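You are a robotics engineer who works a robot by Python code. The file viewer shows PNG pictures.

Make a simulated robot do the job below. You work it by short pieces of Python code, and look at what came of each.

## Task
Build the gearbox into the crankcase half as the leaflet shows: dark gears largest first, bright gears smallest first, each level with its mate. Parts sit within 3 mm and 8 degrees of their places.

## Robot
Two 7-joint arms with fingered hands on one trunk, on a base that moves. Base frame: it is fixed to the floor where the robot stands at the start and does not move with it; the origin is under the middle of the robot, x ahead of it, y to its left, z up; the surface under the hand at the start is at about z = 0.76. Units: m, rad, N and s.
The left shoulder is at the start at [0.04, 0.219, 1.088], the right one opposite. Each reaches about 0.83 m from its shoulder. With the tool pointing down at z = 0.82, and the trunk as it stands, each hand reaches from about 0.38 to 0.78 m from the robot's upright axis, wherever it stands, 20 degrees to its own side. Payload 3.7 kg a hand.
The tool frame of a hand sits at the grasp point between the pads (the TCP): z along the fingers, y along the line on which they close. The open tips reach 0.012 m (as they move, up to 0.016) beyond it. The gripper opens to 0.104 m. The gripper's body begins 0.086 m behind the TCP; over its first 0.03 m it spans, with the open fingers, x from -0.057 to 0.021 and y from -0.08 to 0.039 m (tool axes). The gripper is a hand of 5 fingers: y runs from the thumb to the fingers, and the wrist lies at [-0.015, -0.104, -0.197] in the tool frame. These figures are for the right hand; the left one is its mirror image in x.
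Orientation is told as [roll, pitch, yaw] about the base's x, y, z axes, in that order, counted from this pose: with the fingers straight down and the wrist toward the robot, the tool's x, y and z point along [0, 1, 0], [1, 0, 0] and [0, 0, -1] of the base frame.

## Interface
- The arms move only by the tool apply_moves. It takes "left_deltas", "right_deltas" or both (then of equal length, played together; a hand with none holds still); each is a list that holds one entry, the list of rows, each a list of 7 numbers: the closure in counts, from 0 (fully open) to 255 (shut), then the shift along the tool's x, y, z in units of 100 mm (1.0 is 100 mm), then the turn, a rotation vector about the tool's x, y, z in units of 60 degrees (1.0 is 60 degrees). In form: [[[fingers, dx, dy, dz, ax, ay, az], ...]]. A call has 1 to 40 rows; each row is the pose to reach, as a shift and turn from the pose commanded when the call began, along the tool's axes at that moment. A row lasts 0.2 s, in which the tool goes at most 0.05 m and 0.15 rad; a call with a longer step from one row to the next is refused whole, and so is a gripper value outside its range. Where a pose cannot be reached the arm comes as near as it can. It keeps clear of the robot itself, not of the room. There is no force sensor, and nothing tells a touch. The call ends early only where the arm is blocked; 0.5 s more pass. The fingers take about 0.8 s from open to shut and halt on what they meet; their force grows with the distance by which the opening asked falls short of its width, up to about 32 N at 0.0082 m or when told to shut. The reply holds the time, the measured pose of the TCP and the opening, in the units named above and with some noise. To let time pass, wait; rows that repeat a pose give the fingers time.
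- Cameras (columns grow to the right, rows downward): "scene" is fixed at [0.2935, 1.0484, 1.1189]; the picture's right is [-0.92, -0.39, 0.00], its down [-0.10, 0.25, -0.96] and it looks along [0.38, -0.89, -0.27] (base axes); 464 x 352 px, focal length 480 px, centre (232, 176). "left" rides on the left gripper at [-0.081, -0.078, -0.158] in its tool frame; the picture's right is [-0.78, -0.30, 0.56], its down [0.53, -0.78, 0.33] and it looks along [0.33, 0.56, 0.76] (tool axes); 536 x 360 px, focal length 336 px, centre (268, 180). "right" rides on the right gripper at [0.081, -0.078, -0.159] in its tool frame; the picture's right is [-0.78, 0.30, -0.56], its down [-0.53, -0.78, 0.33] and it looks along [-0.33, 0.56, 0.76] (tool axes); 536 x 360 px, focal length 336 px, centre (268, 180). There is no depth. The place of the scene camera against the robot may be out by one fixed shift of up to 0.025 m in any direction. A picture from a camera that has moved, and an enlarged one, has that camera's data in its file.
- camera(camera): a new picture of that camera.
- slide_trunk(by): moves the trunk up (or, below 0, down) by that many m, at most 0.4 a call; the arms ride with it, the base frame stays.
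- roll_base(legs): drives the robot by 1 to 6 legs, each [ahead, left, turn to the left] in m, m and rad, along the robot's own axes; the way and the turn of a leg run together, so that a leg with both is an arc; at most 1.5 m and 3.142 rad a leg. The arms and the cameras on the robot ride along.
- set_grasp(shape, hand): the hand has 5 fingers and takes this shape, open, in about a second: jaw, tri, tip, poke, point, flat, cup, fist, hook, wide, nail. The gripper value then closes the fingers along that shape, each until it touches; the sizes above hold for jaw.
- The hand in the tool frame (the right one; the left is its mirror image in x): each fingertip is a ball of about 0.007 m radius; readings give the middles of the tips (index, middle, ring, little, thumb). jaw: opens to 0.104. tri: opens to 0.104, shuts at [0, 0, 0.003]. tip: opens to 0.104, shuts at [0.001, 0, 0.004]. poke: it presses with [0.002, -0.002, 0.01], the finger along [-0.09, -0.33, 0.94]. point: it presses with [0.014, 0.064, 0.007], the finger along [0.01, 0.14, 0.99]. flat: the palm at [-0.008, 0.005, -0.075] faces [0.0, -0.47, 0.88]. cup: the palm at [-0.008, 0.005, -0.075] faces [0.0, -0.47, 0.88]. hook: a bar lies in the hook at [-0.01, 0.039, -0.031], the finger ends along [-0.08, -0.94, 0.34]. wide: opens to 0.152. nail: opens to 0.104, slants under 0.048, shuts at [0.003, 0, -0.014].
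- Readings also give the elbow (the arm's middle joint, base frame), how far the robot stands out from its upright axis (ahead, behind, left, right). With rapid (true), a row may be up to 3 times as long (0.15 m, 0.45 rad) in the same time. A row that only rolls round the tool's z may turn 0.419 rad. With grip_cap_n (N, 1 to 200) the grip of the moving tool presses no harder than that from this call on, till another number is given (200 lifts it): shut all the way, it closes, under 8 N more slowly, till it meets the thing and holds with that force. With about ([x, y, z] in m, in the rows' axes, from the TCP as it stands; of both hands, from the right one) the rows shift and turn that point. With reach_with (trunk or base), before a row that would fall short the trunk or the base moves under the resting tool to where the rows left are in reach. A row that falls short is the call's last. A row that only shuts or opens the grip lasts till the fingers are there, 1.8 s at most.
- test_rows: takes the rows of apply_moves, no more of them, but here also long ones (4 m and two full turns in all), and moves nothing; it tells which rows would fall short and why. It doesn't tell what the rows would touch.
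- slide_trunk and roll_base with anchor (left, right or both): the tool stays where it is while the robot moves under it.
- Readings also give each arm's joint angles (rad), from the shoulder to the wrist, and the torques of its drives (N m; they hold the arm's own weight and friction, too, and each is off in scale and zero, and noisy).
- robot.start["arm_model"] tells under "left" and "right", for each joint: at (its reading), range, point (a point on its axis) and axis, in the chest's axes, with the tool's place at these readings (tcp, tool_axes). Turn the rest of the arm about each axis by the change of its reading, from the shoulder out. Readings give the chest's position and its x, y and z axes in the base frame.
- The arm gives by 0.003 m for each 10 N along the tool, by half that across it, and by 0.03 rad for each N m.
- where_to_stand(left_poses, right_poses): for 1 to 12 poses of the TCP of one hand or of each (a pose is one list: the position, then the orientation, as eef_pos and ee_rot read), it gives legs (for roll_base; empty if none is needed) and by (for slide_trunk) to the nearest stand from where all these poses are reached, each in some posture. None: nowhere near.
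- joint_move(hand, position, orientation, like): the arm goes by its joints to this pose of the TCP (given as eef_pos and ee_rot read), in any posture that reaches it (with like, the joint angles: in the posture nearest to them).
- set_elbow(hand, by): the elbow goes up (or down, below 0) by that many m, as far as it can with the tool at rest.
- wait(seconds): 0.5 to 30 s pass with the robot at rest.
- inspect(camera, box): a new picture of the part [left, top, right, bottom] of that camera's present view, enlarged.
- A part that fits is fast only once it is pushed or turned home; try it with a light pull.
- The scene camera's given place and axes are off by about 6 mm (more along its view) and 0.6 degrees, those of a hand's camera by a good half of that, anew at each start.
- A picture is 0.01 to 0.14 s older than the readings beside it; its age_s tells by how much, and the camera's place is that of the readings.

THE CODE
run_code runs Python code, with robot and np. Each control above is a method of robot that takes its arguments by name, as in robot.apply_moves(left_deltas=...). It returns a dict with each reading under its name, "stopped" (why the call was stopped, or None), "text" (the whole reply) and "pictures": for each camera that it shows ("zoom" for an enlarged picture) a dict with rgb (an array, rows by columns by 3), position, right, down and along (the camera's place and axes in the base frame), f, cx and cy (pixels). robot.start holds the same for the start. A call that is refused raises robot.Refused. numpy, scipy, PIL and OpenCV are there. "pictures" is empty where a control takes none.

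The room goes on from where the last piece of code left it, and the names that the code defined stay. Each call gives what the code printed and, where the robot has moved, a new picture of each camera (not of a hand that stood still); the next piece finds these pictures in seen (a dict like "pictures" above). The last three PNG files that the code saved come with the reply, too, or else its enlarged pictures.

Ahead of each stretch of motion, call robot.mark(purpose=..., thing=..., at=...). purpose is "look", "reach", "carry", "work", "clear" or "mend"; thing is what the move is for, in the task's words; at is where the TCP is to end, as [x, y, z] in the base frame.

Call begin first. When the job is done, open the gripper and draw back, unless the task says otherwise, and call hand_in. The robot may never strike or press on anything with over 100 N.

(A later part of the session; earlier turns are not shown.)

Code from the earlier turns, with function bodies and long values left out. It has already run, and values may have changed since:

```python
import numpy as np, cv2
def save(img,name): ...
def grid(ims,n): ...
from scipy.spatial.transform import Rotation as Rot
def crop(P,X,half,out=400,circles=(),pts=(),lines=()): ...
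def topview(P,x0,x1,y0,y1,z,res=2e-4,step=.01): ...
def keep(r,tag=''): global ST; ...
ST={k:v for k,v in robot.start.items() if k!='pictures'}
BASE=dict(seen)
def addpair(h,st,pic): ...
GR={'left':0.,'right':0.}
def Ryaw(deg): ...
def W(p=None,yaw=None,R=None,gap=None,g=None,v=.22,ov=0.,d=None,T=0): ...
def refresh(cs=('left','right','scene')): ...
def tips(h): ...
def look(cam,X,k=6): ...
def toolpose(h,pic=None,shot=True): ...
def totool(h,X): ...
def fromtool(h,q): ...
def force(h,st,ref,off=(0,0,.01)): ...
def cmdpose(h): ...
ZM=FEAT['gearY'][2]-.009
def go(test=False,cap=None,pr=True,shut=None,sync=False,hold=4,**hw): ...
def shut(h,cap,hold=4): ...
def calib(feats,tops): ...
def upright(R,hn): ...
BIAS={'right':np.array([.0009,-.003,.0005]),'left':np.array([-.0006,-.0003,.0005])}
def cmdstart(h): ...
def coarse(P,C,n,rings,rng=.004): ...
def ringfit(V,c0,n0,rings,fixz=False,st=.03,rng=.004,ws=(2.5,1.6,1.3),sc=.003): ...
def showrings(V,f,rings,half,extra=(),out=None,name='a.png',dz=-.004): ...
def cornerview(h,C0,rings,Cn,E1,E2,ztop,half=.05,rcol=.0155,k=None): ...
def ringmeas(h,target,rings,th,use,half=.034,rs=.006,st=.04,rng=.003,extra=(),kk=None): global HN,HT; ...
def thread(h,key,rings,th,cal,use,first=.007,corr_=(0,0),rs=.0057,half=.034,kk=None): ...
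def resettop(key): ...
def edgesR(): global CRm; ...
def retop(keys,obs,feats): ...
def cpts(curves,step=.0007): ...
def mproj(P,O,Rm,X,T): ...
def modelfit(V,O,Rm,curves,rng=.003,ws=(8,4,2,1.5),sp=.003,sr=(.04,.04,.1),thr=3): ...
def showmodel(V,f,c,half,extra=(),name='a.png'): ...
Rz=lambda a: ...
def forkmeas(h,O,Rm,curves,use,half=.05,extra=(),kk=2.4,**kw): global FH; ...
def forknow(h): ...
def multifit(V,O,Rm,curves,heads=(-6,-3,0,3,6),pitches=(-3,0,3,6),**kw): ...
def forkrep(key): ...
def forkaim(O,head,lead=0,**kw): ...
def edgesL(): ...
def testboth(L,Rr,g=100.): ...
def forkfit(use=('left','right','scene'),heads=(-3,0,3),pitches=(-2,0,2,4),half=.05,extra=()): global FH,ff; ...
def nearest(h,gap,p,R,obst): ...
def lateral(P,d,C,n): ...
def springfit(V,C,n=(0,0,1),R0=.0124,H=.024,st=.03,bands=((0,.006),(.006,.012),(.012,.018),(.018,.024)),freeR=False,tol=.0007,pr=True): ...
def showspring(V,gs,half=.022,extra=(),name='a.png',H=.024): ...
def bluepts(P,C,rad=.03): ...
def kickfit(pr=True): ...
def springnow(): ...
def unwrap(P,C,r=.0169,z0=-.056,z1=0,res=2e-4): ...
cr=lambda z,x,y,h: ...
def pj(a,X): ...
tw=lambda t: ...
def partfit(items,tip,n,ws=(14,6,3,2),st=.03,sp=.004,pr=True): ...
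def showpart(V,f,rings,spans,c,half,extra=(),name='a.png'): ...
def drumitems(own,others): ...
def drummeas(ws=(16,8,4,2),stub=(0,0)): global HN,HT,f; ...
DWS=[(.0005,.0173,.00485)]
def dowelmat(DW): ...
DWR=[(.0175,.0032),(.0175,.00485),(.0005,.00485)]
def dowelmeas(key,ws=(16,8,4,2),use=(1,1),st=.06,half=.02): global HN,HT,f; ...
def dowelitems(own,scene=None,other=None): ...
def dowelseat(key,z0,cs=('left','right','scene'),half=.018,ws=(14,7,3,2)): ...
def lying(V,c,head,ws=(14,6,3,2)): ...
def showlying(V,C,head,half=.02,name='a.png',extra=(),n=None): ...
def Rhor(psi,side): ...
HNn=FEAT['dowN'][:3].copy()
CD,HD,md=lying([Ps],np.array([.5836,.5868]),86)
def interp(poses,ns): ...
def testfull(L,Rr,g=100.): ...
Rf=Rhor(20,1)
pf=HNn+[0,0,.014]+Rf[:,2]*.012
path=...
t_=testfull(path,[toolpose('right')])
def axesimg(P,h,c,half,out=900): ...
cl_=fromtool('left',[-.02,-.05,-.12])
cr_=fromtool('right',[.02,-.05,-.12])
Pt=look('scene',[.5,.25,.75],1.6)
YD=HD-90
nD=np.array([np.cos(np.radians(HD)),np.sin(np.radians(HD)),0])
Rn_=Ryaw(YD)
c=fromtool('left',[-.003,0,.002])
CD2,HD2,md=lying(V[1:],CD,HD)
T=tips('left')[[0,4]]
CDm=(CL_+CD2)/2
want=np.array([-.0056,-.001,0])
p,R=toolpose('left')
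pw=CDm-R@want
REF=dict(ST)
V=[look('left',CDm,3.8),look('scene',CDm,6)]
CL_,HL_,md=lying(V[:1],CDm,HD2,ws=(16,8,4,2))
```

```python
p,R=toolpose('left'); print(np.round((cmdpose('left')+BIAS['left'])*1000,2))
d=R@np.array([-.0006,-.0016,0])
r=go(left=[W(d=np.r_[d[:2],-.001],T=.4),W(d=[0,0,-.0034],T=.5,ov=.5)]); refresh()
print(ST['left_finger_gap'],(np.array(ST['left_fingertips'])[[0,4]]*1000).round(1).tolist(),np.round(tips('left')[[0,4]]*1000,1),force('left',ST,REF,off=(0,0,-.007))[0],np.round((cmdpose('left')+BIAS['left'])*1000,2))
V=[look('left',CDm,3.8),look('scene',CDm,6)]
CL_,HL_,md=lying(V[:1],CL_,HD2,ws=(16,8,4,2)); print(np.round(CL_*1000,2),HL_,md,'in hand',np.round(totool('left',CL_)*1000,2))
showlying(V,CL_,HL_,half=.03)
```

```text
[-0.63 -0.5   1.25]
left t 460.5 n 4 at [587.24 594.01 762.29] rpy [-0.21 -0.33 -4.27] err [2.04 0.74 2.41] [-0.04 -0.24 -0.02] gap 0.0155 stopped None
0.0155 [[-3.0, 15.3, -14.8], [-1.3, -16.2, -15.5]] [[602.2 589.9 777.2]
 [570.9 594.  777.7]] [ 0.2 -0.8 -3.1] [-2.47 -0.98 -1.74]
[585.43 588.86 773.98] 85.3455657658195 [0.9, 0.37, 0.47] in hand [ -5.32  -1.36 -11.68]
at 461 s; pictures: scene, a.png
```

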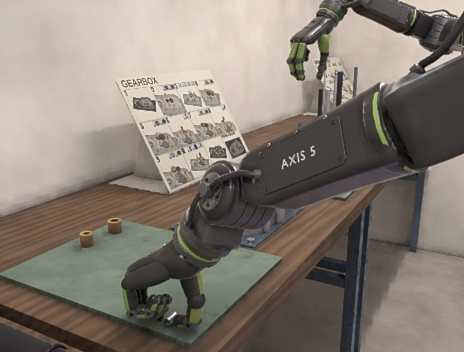

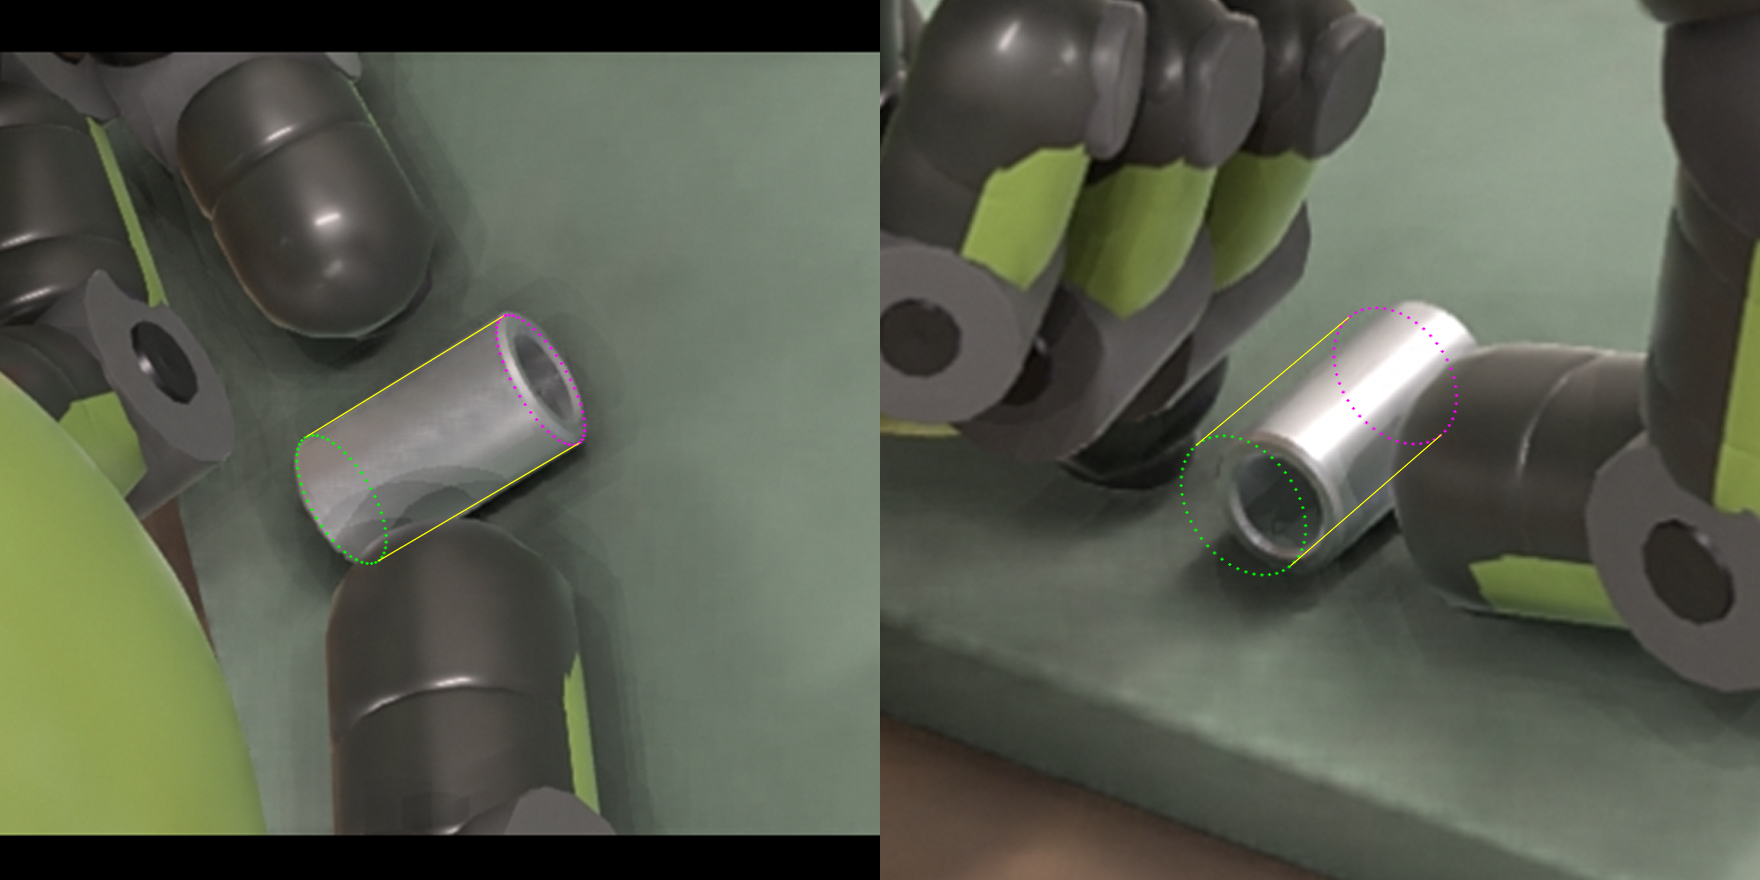

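```python
shut('left',5,hold=4); refresh()
print(ST['left_finger_gap'],(np.array(ST['left_fingertips'])[[0,4]]*1000).round(1).tolist(),np.round(tips('left')[[0,4]]*1000,1),force('left',ST,REF,off=(0,0,-.007))[0])
V=[look('left',CDm,3.8),look('scene',CDm,6)]
CL_,HL_,md=lying(V[:1],CL_,HD2,ws=(16,8,4,2)); print(np.round(CL_*1000,2),HL_,md,'in hand',np.round(totool('left',CL_)*1000,2))
showlying(V,CL_,HL_,half=.025)
```

```text
t 462.0 gap 0.0059 None
0.0059 [[-3.7, 8.3, -14.2], [-2.9, -12.0, -16.5]] [[593.9 587.7 775.8]
 [573.7 590.1 778.1]] [-2.6  0.4  0.4]
[584.41 589.92 773.98] 91.16122267123662 [0.64, 0.79, 0.81] in hand [ -2.22  -1.35 -12.4 ]
at 462 s; pictures: scene, left, a.png
```

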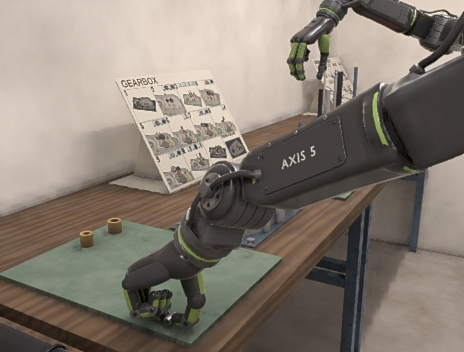

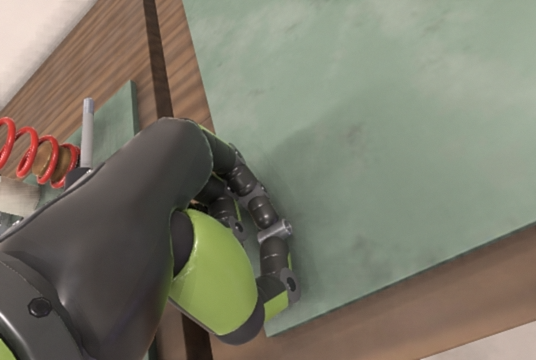

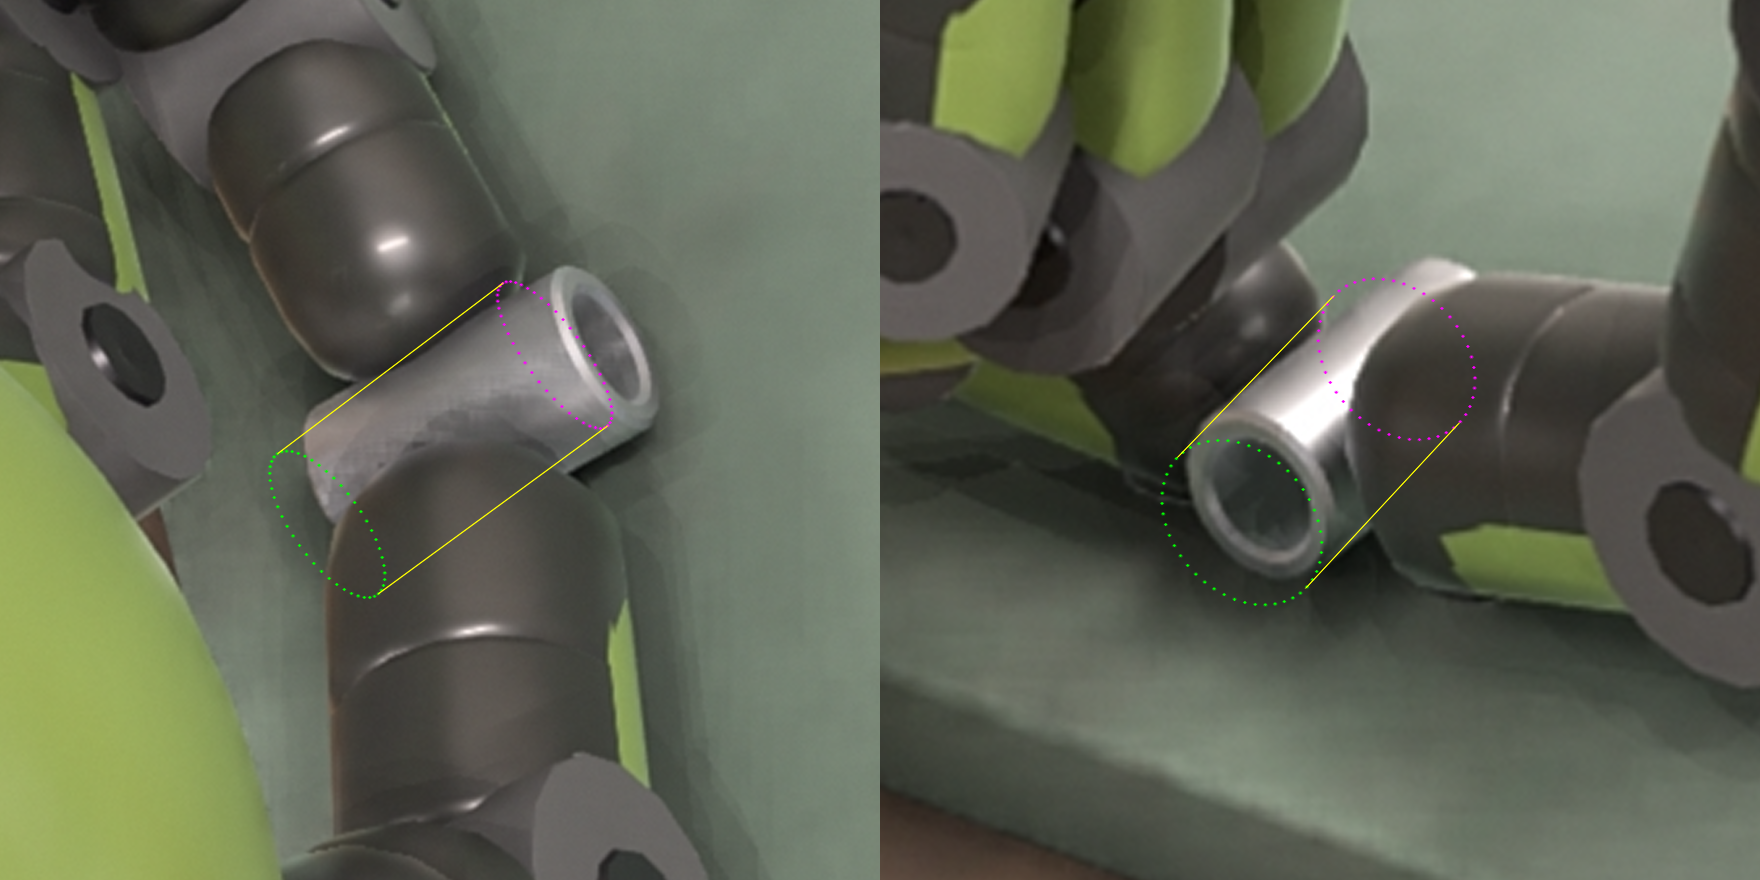

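```python
def xf(P,Q,t=np.zeros(3)):
    q={k:v for k,v in P.items()}; q['position']=Q@(np.array(P['position'])-t)
    for k in('right','down','along'): q[k]=Q@np.array(P[k])
    return q
Qx=np.array([[0,0,1.],[0,-1,0],[1,0,0]])  # tool -> frame with the dowel's axis (tool x) up
def inhand(V,c0,n0=(1,0,0),ws=(12,6,3,2),st=.05,sp=.002,name='a.png',half=.02,items=None,extra=()):
    """c0: the dowel's lower end in the tool frame"""
    p,R=toolpose('left'); Q=Qx@R.T; Vv=[xf(P,Q,p) for P in V]
    it=items(Vv) if items else [(Vv[0],'ring',.0005,.00485,None),(Vv[0],'ring',.0003,.0033,None),(Vv[0],'sil',.001,.016,.00485),(Vv[0],'ring',.0175,.00485,(0,70))]+([(Vv[1],'ring',.0175,.00485,None),(Vv[1],'ring',.0177,.0033,None),(Vv[1],'sil',.002,.016,.00485)] if len(V)>1 else [])
    g=partfit(it,Qx@np.array(c0),Qx@np.array(n0,float),ws=ws,st=st,sp=sp)
    showpart(Vv,g,[(.0005,.00485),(.0003,.0033),(.0175,.00485)],DWS,g['C']+g['n']*.008,half,name=name,extra=[(Q@(np.array(e[0])-p),e[1],Q@[0,0,1.]) for e in extra])
    c,n=Qx.T@g['C'],Qx.T@g['n']; print('lower end in hand',np.round(c*1000,2),'axis',np.round(n,3),g['med']); return c,n
c_,n_=inhand(V[:1],[-.0143,-.0013,-.0124],sp=.001)
```

```text
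lower end in hand [-14.28  -2.09 -12.98] axis [ 0.999  0.024 -0.022] [(71, 0.33), (80, 0.4), (20, 0.74), (40, 0.27)]
at 462 s; pictures: a.png
```

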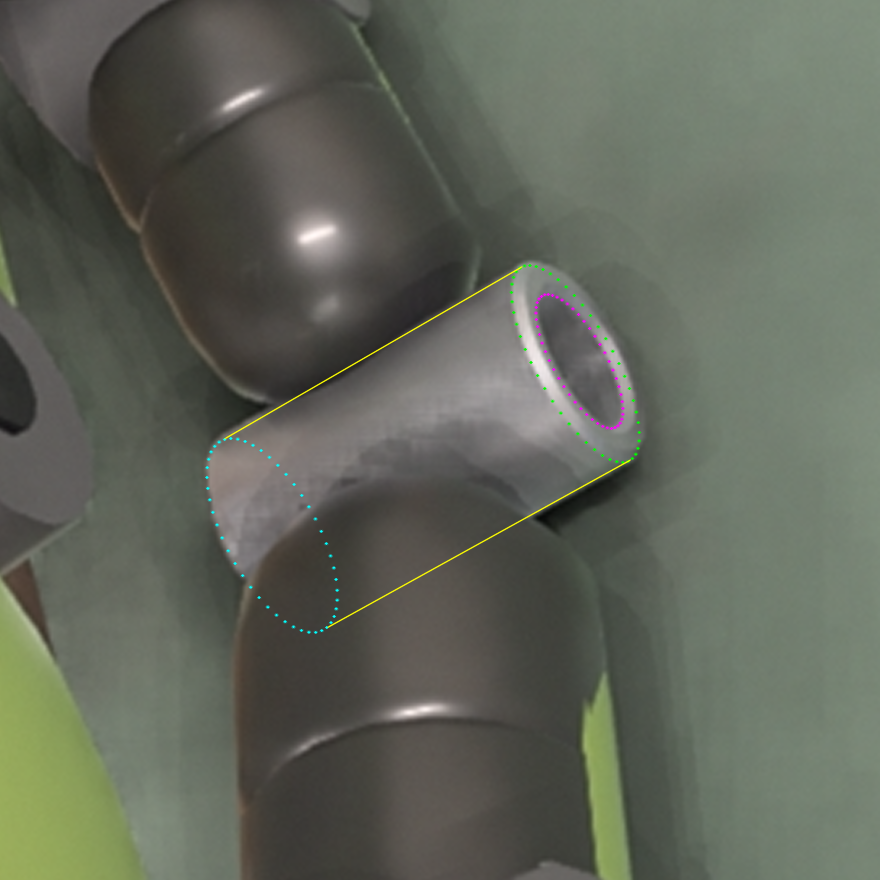

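```python
p,R=toolpose('left'); up=R.T@np.array([0,0,1.])
rows=[[255.,*[float(x) for x in up*z/.1],0,0,0] for z in (.005,.013,.021,.029,.037,.045)]
r=keep(robot.apply_moves(left_deltas=[rows],grip_cap_n=5),'move'); refresh(); addpair('left',ST,BASE['left'])
print(r['stopped'],ST['left_finger_gap'],(np.array(ST['left_fingertips'])[[0,4]]*1000).round(1).tolist(),np.round(toolpose('left')[0]*1000,1))
cm=fromtool('left',c_+n_*.009); V=[look('left',cm,4.5),look('scene',cm,6)]
c_,n_=inhand(V,c_,n_,sp=.001,half=.022)
```

```text
None 0.0052 [[-3.7, 8.3, -14.2], [-2.5, -11.4, -16.1]] [586.1 592.9 805.9]
lower end in hand [-14.09  -2.55 -11.27] axis [ 0.996  0.032 -0.079] [(63, 0.4), (80, 0.7), (16, 1.05), (40, 0.6), (76, 0.23), (80, 0.4), (15, 0.25)]
at 464 s; pictures: scene, left, a.png
```

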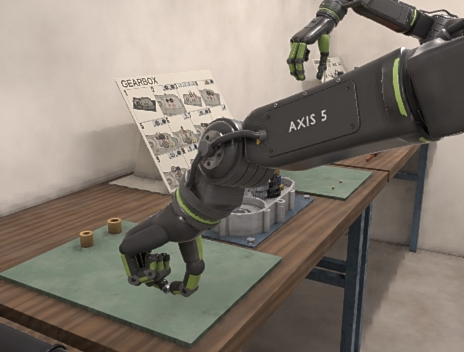

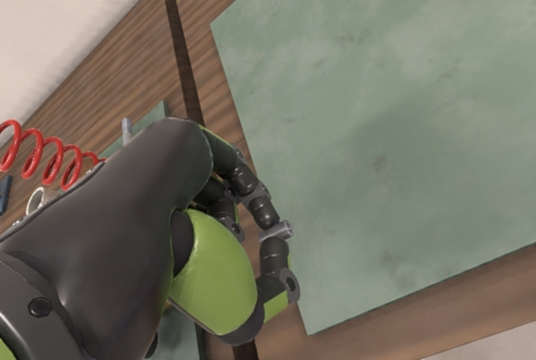

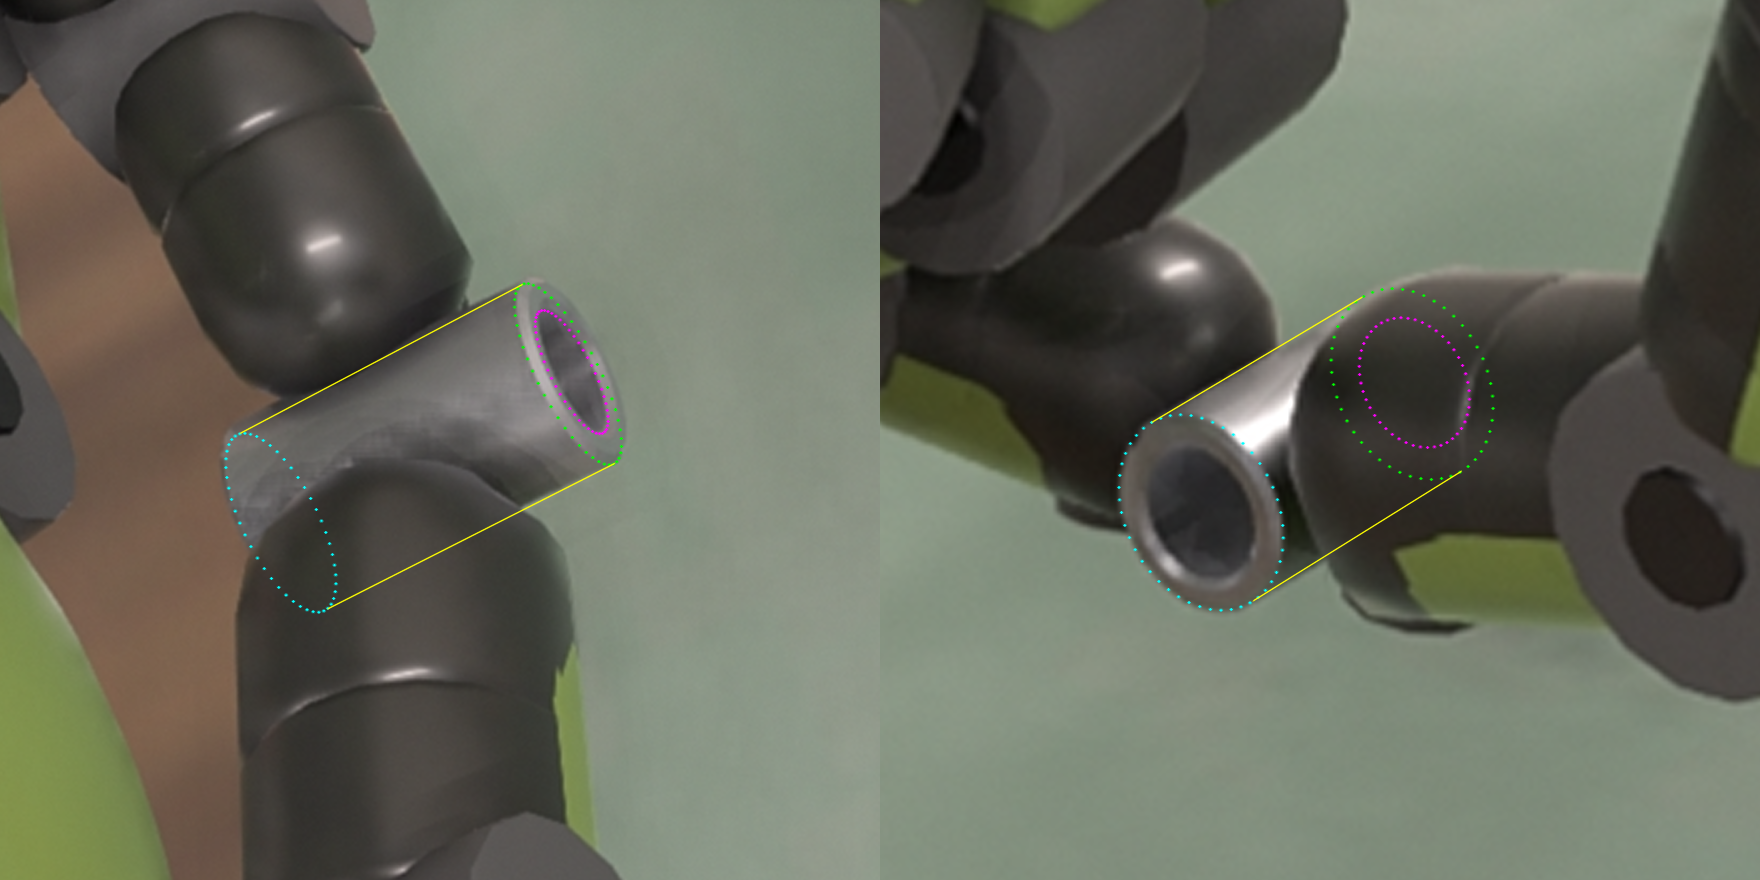

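```python
HT=c_.copy(); HN=n_/np.linalg.norm(n_)
Rf=upright(Rhor(8,1),HN); pt=HNn+[0,0,.013]-Rf@HT
wl=[W([.602,.47,.858],R=Rf,v=.2),W(pt+[0,0,.012],v=.15,ov=.4),W(pt,v=.05,ov=.4)]
wl=[W(d=[.006,-.02,.035],T=.8),W([.602,.47,.860],R=Rf,v=.2,ov=.9),W(pt+[0,0,.012],v=.15,ov=.4),W(pt,v=.05,ov=.4)]
pl=go(left=wl,sync=True,test=True)
edge=lambda y:.463+(y-.2)*.11
def tabledist(X): return np.hypot(max(edge(X[1])-X[0],0),max(X[2]-.769,0))
for p_,R_,g_ in pl['left'][1]:
    b=p_+R_@HT; cam=p_+R_@[-.081,-.078,-.158]; wr_=p_+R_@[.015,-.104,-.197]; fl=p_+R_@[.015,-.06,-.13]
    print(np.round(b*1000),'tilt',round(np.degrees(np.arccos((R_@HN)[2]))),'cam',np.round(cam*1000),round(tabledist(cam)*1000),'wrist',round(tabledist(wr_)*1000),'flange',round(tabledist(fl)*1000))
```

```text
33 rows every row is in reach
[582. 576. 822.] tilt 86 cam [501. 516. 968.] 199 wrist 239 flange 171
[584. 568. 833.] tilt 85 cam [500. 507. 978.] 209 wrist 250 flange 183
[585. 559. 845.] tilt 83 cam [497. 496. 986.] 217 wrist 260 flange 194
[586. 552. 851.] tilt 81 cam [490. 487. 987.] 218 wrist 264 flange 199
[585. 548. 851.] tilt 78 cam [481. 481. 980.] 211 wrist 261 flange 197
[585. 543. 851.] tilt 74 cam [471. 475. 970.] 202 wrist 258 flange 195
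[584. 537. 851.] tilt 70 cam [460. 469. 959.] 193 wrist 253 flange 192
[584. 532. 850.] tilt 65 cam [449. 464. 946.] 182 wrist 247 flange 188
[583. 526. 850.] tilt 60 cam [438. 461. 931.] 171 wrist 241 flange 183
[583. 520. 849.] tilt 55 cam [429. 460. 916.] 160 wrist 234 flange 177
[583. 514. 849.] tilt 49 cam [420. 461. 899.] 149 wrist 226 flange 171
[583. 508. 848.] tilt 43 cam [414. 463. 883.] 138 wrist 218 flange 165
[583. 503. 848.] tilt 38 cam [409. 467. 867.] 128 wrist 210 flange 158
[583. 497. 847.] tilt 32 cam [407. 473. 852.] 119 wrist 203 flange 152
[584. 492. 847.] tilt 26 cam [406. 480. 838.] 111 wrist 195 flange 146
[585. 488. 846.] tilt 21 cam [408. 487. 826.] 104 wrist 188 flange 140
[586. 483. 846.] tilt 16 cam [411. 495. 815.] 97 wrist 181 flange 135
[586. 477. 846.] tilt 11 cam [414. 500. 807.] 90 wrist 175 flange 130
[586. 464. 846.] tilt 8 cam [418. 497. 800.] 84 wrist 169 flange 125
[586. 446. 845.] tilt 4 cam [420. 486. 794.] 78 wrist 164 flange 121
[585. 424. 844.] tilt 2 cam [422. 470. 790.] 74 wrist 160 flange 118
[584. 398. 843.] tilt 1 cam [423. 449. 787.] 70 wrist 156 flange 115
[582. 371. 842.] tilt 0 cam [421. 423. 785.] 68 wrist 154 flange 113
[580. 342. 841.] tilt 0 cam [419. 394. 783.] 67 wrist 152 flange 112
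[577. 313. 839.] tilt 0 cam [417. 365. 782.] 66 wrist 151 flange 110
[575. 285. 838.] tilt 0 cam [415. 336. 781.] 64 wrist 149 flange 109
[573. 258. 837.] tilt 0 cam [413. 310. 779.] 63 wrist 148 flange 107
[571. 234. 836.] tilt 0 cam [411. 286. 778.] 62 wrist 146 flange 106
[570. 214. 835.] tilt 0 cam [409. 265. 777.] 62 wrist 145 flange 105
[568. 199. 834.] tilt 0 cam [408. 250. 777.] 61 wrist 144 flange 104
[568. 189. 834.] tilt 0 cam [407. 241. 776.] 61 wrist 144 flange 103
[568. 187. 827.] tilt 0 cam [407. 239. 770.] 60 wrist 139 flange 97
[568. 187. 821.] tilt 0 cam [407. 239. 764.] 60 wrist 135 flange 92
at 464 s; pictures: scene
```

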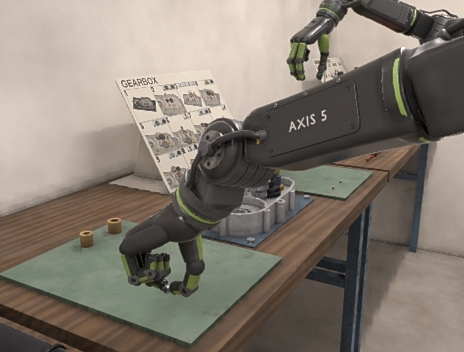

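```python
robot.mark(purpose='mend',thing='dowel',at=[float(x) for x in pt])
wl=[W(d=[.006,-.02,.03],T=.8),W([.604,.44,.858],R=Rf,v=.2,ov=.9)]
r=go(left=wl,sync=True); refresh()
print(ST['left_finger_gap'],(np.array(ST['left_fingertips'])[[0,4]]*1000).round(1).tolist(),ST['left_elbow'],ST['left_joint angles'],ST['chest position'])
cm=fromtool('left',c_+n_*.009); V=[look('left',cm,4.5),look('scene',cm,6)]
c_,n_=inhand(V[:1],c_,n_,sp=.001,half=.022,name='b.png')
p,R=toolpose('left'); showpart(V,dict(C=p+R@c_,n=R@n_),DWR,DWS,cm,.03)
```

```text
left t 468.7 n 23 at [605.13 438.46 857.73] rpy [ 85.3   -1.56 -81.98] err [ 1.13 -1.54 -0.27] [ 0.26  0.18 -0.06] gap 0.0012 stopped None
0.0012 [[-4.2, 6.4, -14.2], [-2.9, -10.0, -16.0]] [0.2432, 0.6851, 1.0748] [0.761, 1.428, -1.646, 2.098, -1.587, -0.709, 1.157] [0.1595, 0.1525, 1.1228]
lower end in hand [-14.87  -4.31 -12.56] axis [0.984 0.157 0.081] [(35, 0.62), (43, 1.07), (3, 0.38), (11, 0.88)]
at 469 s; pictures: scene, left, b.png, a.png
```

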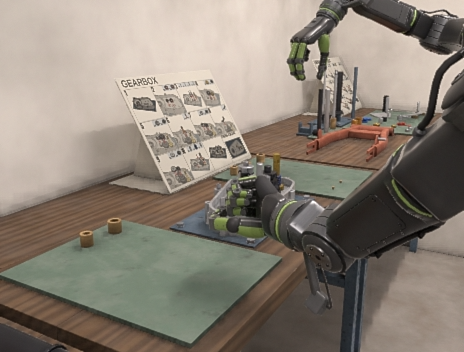

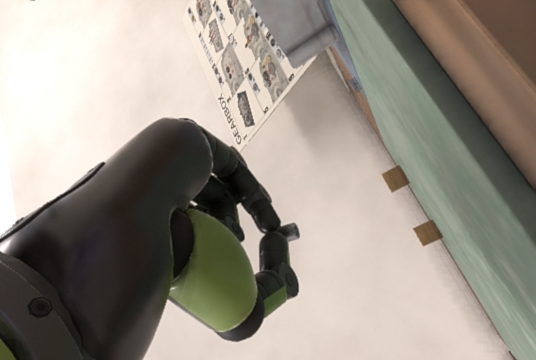

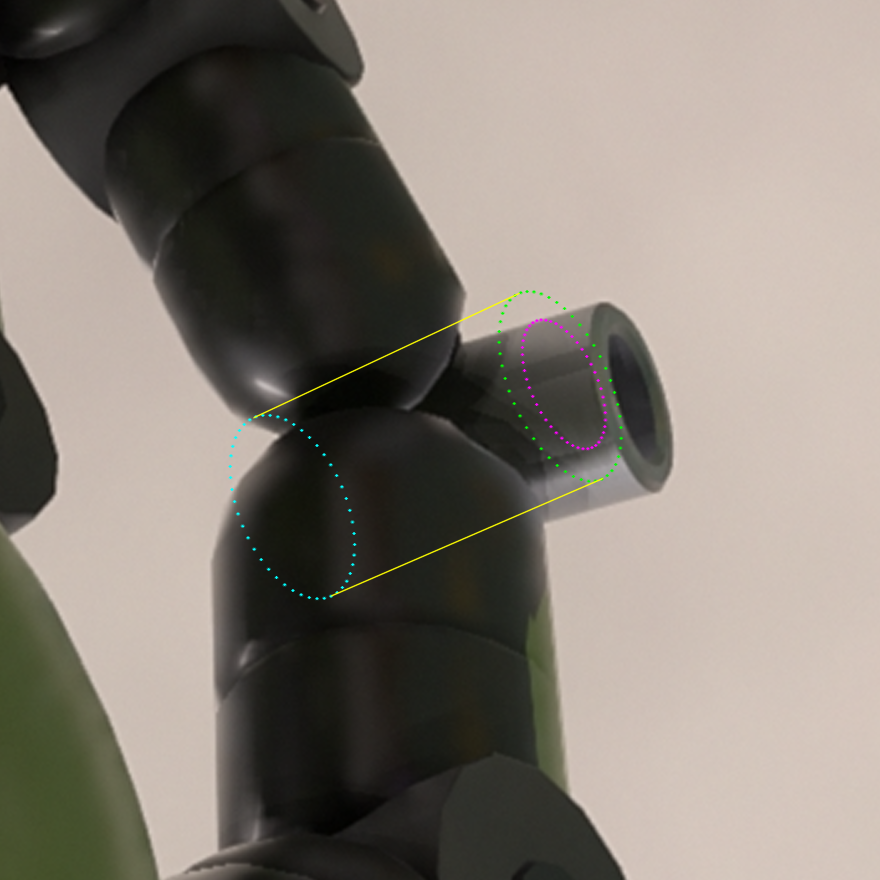

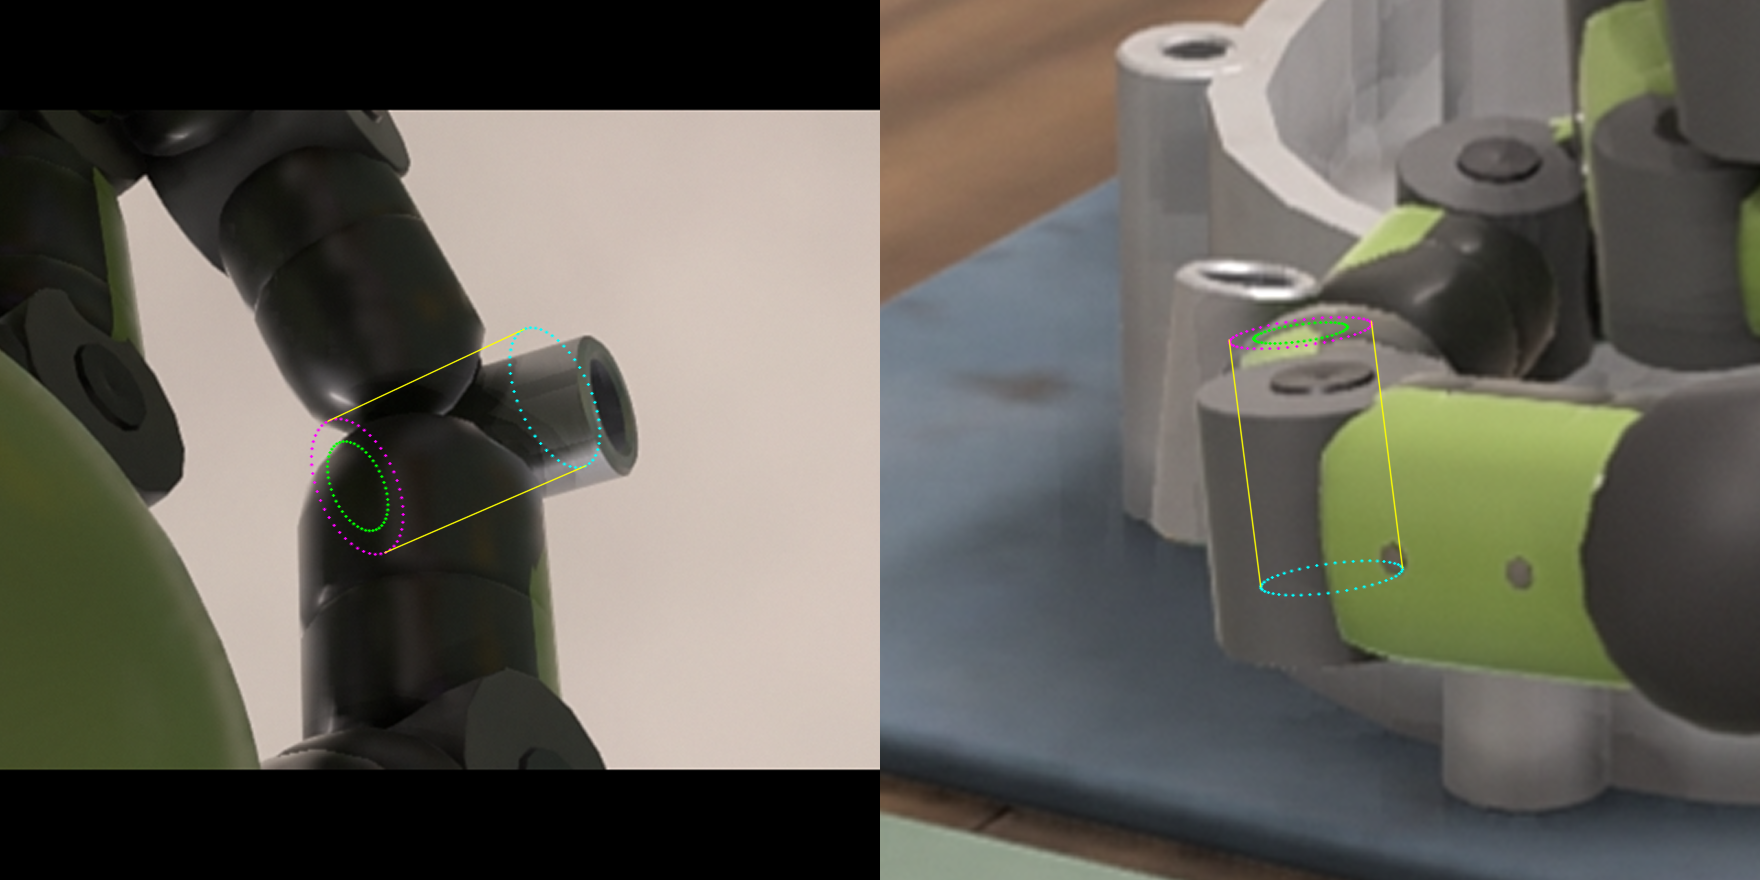

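```python
p,R=toolpose('left'); cm=fromtool('left',[-.005,-.002,-.006]); V=[look('left',cm,6),look('scene',cm,6)]
# rough place from the lower end (hand camera) and the top end (scene camera)
c0=np.array([-.0145,-.002,-.0055]); 
save(grid([crop(P,cm,.016,900,[(fromtool('left',c0),.00485,R[:,0]),(fromtool('left',c0+[.0175,0,0]),.00485,R[:,0])]) for P in V],2),'b.png')
items=lambda Vv:[(Vv[0],'ring',.0005,.00485,None),(Vv[0],'ring',.0003,.0033,None),(Vv[0],'sil',.001,.006,.00485),(Vv[1],'ring',.0175,.00485,None),(Vv[1],'ring',.0177,.0033,None),(Vv[1],'sil',.004,.016,.00485)]
c_,n_=inhand(V,c0,[1,0,0],ws=(20,12,6,3,2),sp=.003,st=.1,half=.016,items=items)
```

```text
lower end in hand [-13.93  -1.9   -2.27] axis [ 0.97   0.22  -0.106] [(77, 0.21), (44, 0.8), (8, 0.83), (29, 0.91), (36, 0.36), (3, 2.47)]
at 469 s; pictures: b.png, a.png
```

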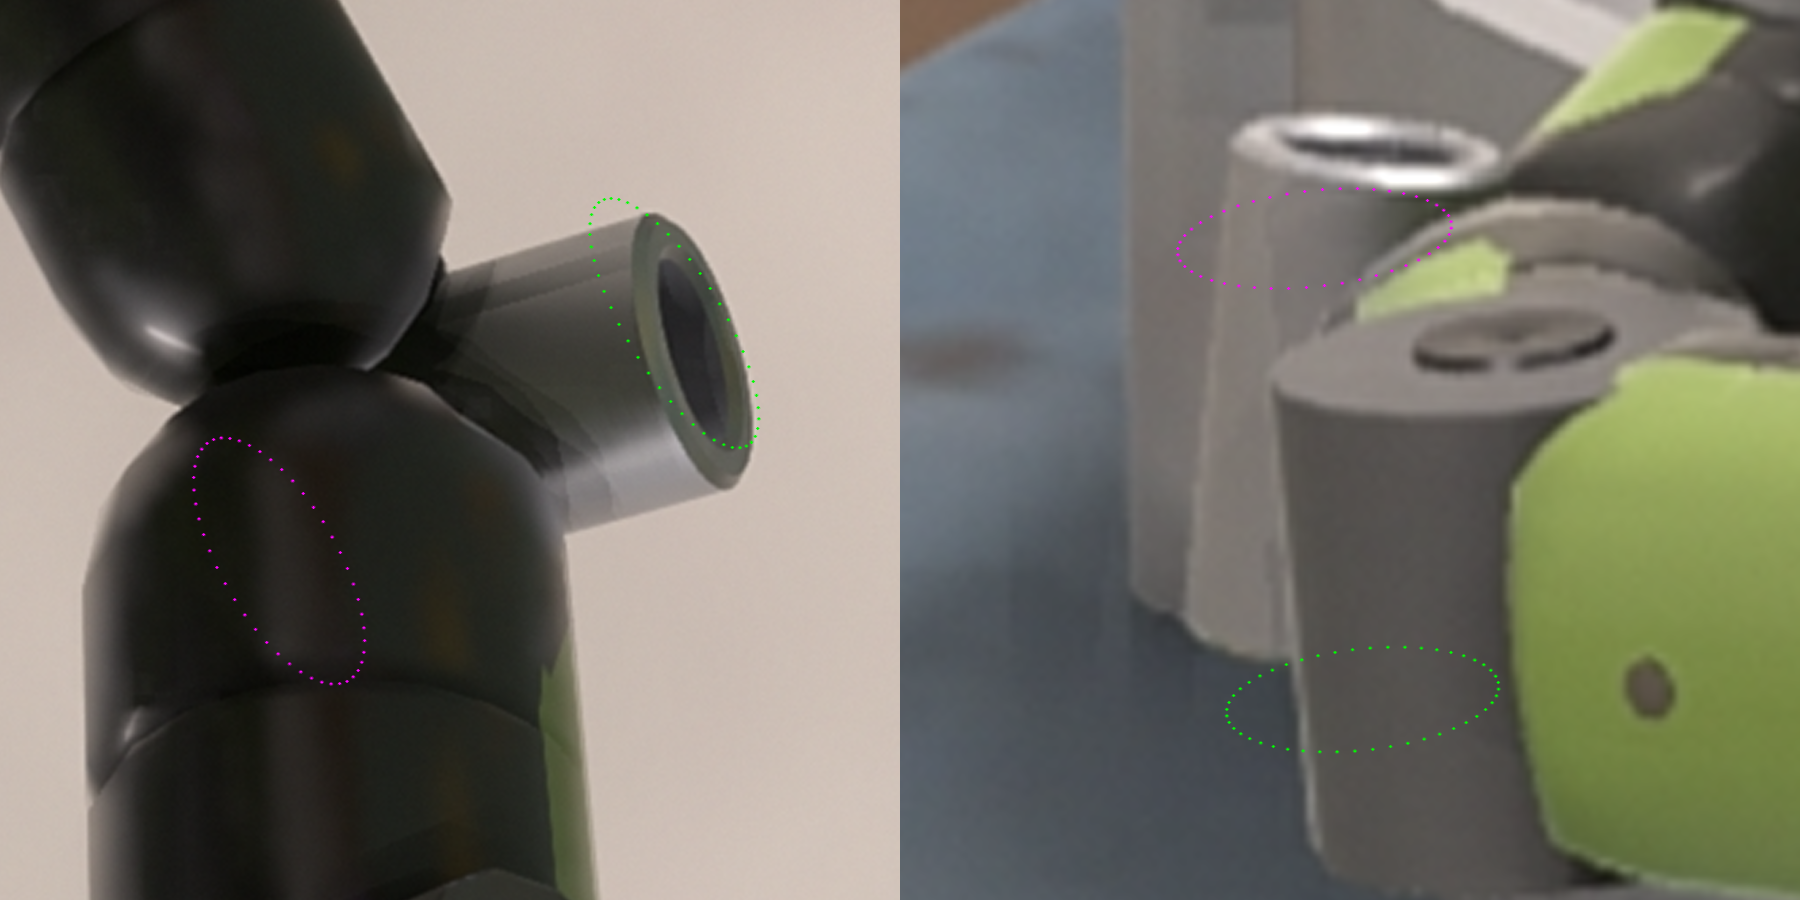

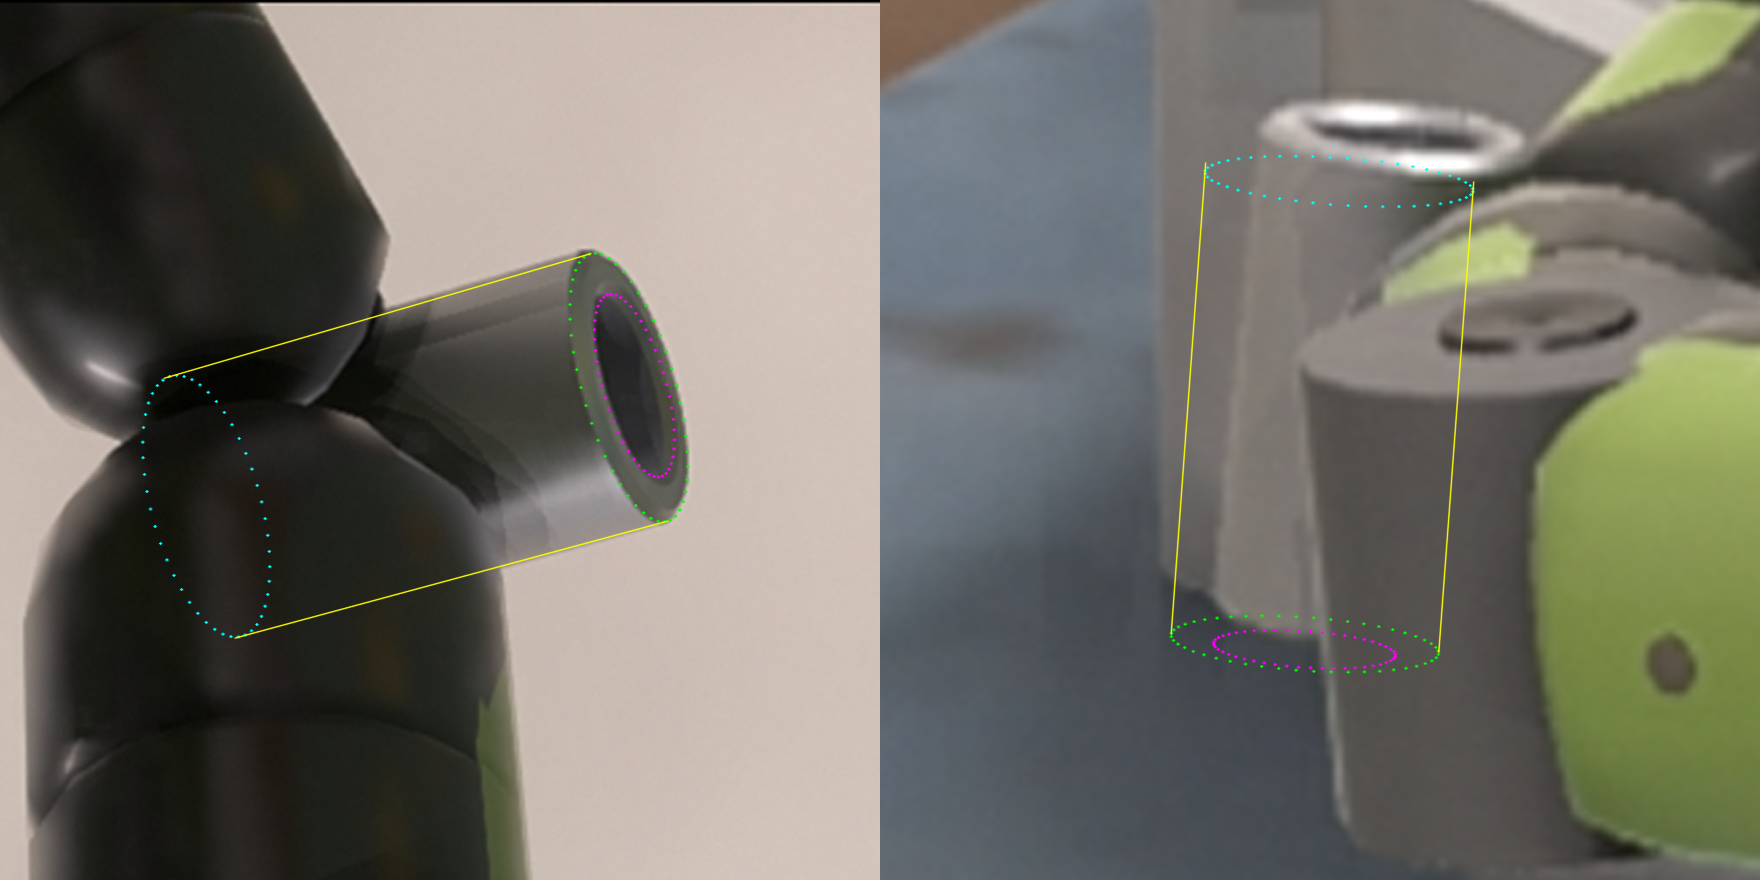

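```python
p,R=toolpose('left')
c_=np.array([-.0149,-.003,-.0045]); n_=np.array([.97,.22,-.11]); n_/=np.linalg.norm(n_)
top=p+R@(c_+n_*.0177); Ps=V[1]
cfit=fromtool('left',np.array([-.01393,-.0019,-.00227])+n_*.0175); k=np.linalg.norm(cfit-Ps['position'])/Ps['f']
seen_=cfit+np.array(Ps['right'])*.0019-np.array(Ps['down'])*.0016
d_=seen_-Ps['position']; topS=Ps['position']+d_*(top[1]-Ps['position'][1])/d_[1]
print(np.round(top*1000,1),np.round(topS*1000,1))
offS=topS-top
# pose for setting down: body raised 12 deg, thumb side 5 deg down
Rs_=Rhor(8,1); Rs_=Rs_@Rot.from_euler('y',-12,degrees=True).as_matrix()
if (Rs_@[0,0,-1.])[2]<0: Rs_=Rhor(8,1)@Rot.from_euler('y',12,degrees=True).as_matrix()
Ra=Rs_@Rot.from_euler('z',5,degrees=True).as_matrix(); Rb=Rs_@Rot.from_euler('z',-5,degrees=True).as_matrix()
Rs_=Ra if (Ra@n_)[2]>(Rb@n_)[2] else Rb
print('dowel tilt',np.degrees(np.arccos((Rs_@n_)[2])),np.round(Rs_@n_,2))
b_now=p+R@c_; b_t=np.r_[b_now[0]+.002,b_now[1],ZM+.0022-offS[2]]; p_t=b_t-Rs_@c_
parts={'thumb joint':(-.0125,-.030,-.017),'thumb':(-.014,-.033,-.05),'index joint':(-.013,.025,-.018),'index base':(-.024,.035,-.07),'flange':(-.03,-.06,-.13),'wrist':(-.045,-.104,-.197),'bracket':(-.06,-.074,-.145),'cam':(-.081,-.078,-.158)}
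for k_,q_ in parts.items():
    X=p_t+Rs_@np.array(q_)+offS; print(k_,np.round(X*1000),'beyond edge',round((edge(X[1])-X[0])*1000))
wl=[W(p_t,R=Rs_,v=.13)]
pl=go(left=wl,test=True)
```

```text
[599.1 436.8 860.5] [599.  436.8 863.4]
dowel tilt 9.554490932097933 [ 0.12 -0.12  0.99]
thumb joint [585. 465. 774.] beyond edge -93
thumb [552. 464. 779.] beyond edge -60
index joint [593. 411. 778.] beyond edge -107
index base [542. 393. 779.] beyond edge -58
flange [468. 478. 778.] beyond edge 26
wrist [393. 510. 773.] beyond edge 104
bracket [445. 486. 751.] beyond edge 49
cam [428. 486. 732.] beyond edge 67
5 rows every row is in reach
at 469 s; pictures: scene
```

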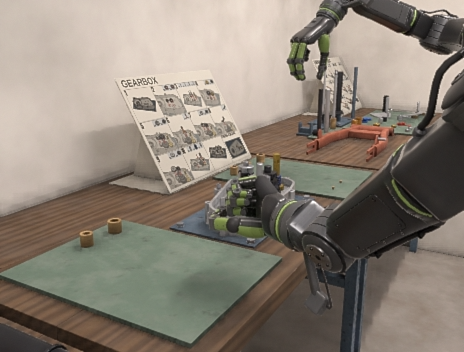

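```python
import inspect as _ins
robot.mark(purpose="mend",thing="second dowel",at=[0.6088,0.4396,0.7823])
r=go(left=wl,cap=1.5)
p,R=toolpose('left'); c=p+R@c_
print(c*1000, R@n_)
V=[look('left',c+[0,0,.006],4),look('scene',c+[0,0,.006],6),look('right',c+[0,0,.006],6)]
for i,P in enumerate(V): save(P['rgb'],f'v{i}.png')
```

```text
left t 470.2 n 5 at [607.38 439.84 781.26] rpy [ 78.16  -4.58 -80.97] err [-1.45  0.22 -0.99] [ 0.34 -0.15  0.  ] gap 0.0 stopped None
[599.7087 440.5463 767.4012] [ 0.1123 -0.1255  0.9857]
at 470 s; pictures: scene, left, v0.png, v1.png, v2.png
```

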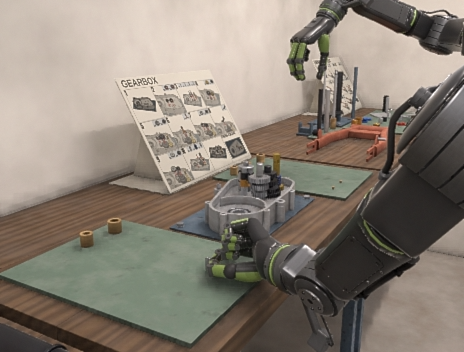

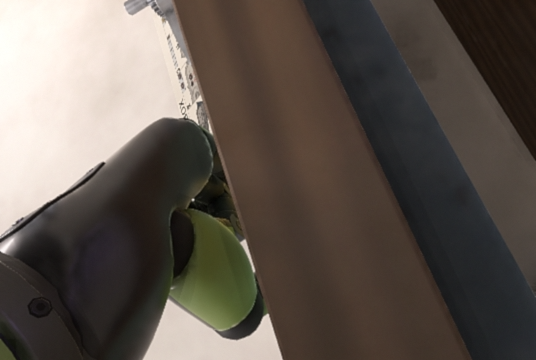

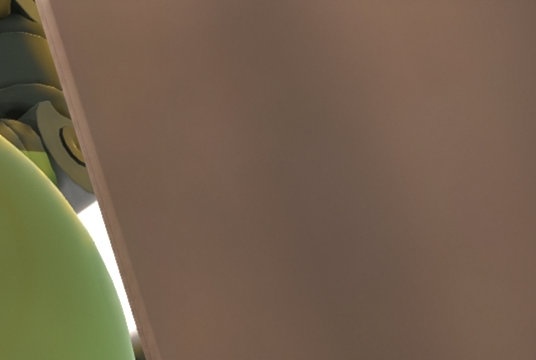

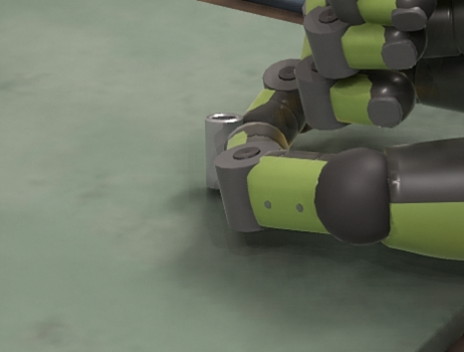

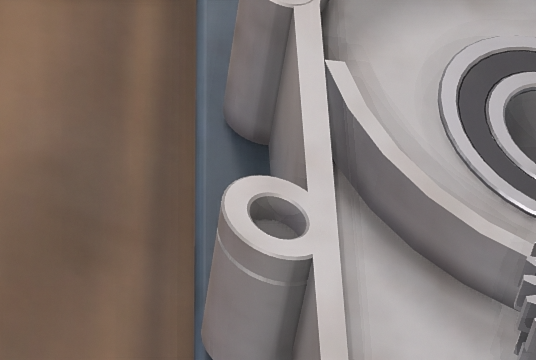

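```python
print(ST['left_fingertips'], ST['left_finger_gap'])
P=V[1]
from PIL import Image
im=Image.fromarray(P['rgb']).crop((170,80,330,240)).resize((960,960),Image.BICUBIC); im.save('a.png')
print({k:v for k,v in P.items() if k!='rgb'})
```

```text
[[-0.004, 0.0051, -0.0128], [0.009, -0.0031, -0.0513], [0.0255, -0.0054, -0.0592], [0.0365, -0.0066, -0.0652], [-0.0022, -0.0083, -0.0154]] 0.0
{'position': array([0.3025, 1.0486, 1.1129]), 'right': array([-0.9192, -0.3938,  0.0015]), 'down': array([-0.1085,  0.2494, -0.9623]), 'along': array([ 0.3786, -0.8847, -0.272 ]), 'f': np.float64(2884.5669669263993), 'cx': 367.6, 'cy': -378.4, 'age_s': 0.094, 'raw': {'position': array([0.2935, 1.0484, 1.1189]), 'right': array([-0.9199, -0.3921,  0.    ]), 'down': array([-0.1049,  0.2461, -0.9636]), 'along': array([ 0.3778, -0.8864, -0.2675]), 'f': 2890.9, 'cx': 367.6, 'cy': -378.4, 'age_s': 0.094, 'rgb': array([[[128, 143, 123],
        [130, 144, 124],
        [131, 145, 126],
        ...,
        [ 17,  19,  12],
        [ 20,  22,  14],
        [ 20,  22,  15]],

       [[130, 143, 124],
        [132, 145, 126],
        [131, 144, 126],
        ...,
        [ 21,  23,  14],
        [ 20,  22,  14],
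        [ 21,  22,  15]],

       [[132, 144, 125],
        [132, 145, 126],
        [132, 144, 126],
        ...,
        [ 23,  24,  16],
        [ 23,  25,  17],
        [ 23,  25,  17]],

       ...,

       [[138, 151, 132],
        [137, 150, 131],
        [137, 150, 131],
        ...,
        [ 54,  44,  38],
        [ 55,  46,  40],
        [ 55,  46,  40]],

       [[138, 151, 132],
        [138, 151, 132],
        [138, 151, 133],
        ...,
        [ 55,  45,  38],
        [ 56,  46,  39],
        [ 56,  46,  40]],

       [[137, 150, 132],
        [139, 152, 134],
        [136, 149, 131],
        ...,
        [ 55,  45,  38],
        [ 55,  45,  38],
        [ 56,  45,  39]]], shape=(352, 464, 3), dtype=uint8)}, 'cam': 'scene', 't': 470.2}
at 470 s; pictures: a.png
```

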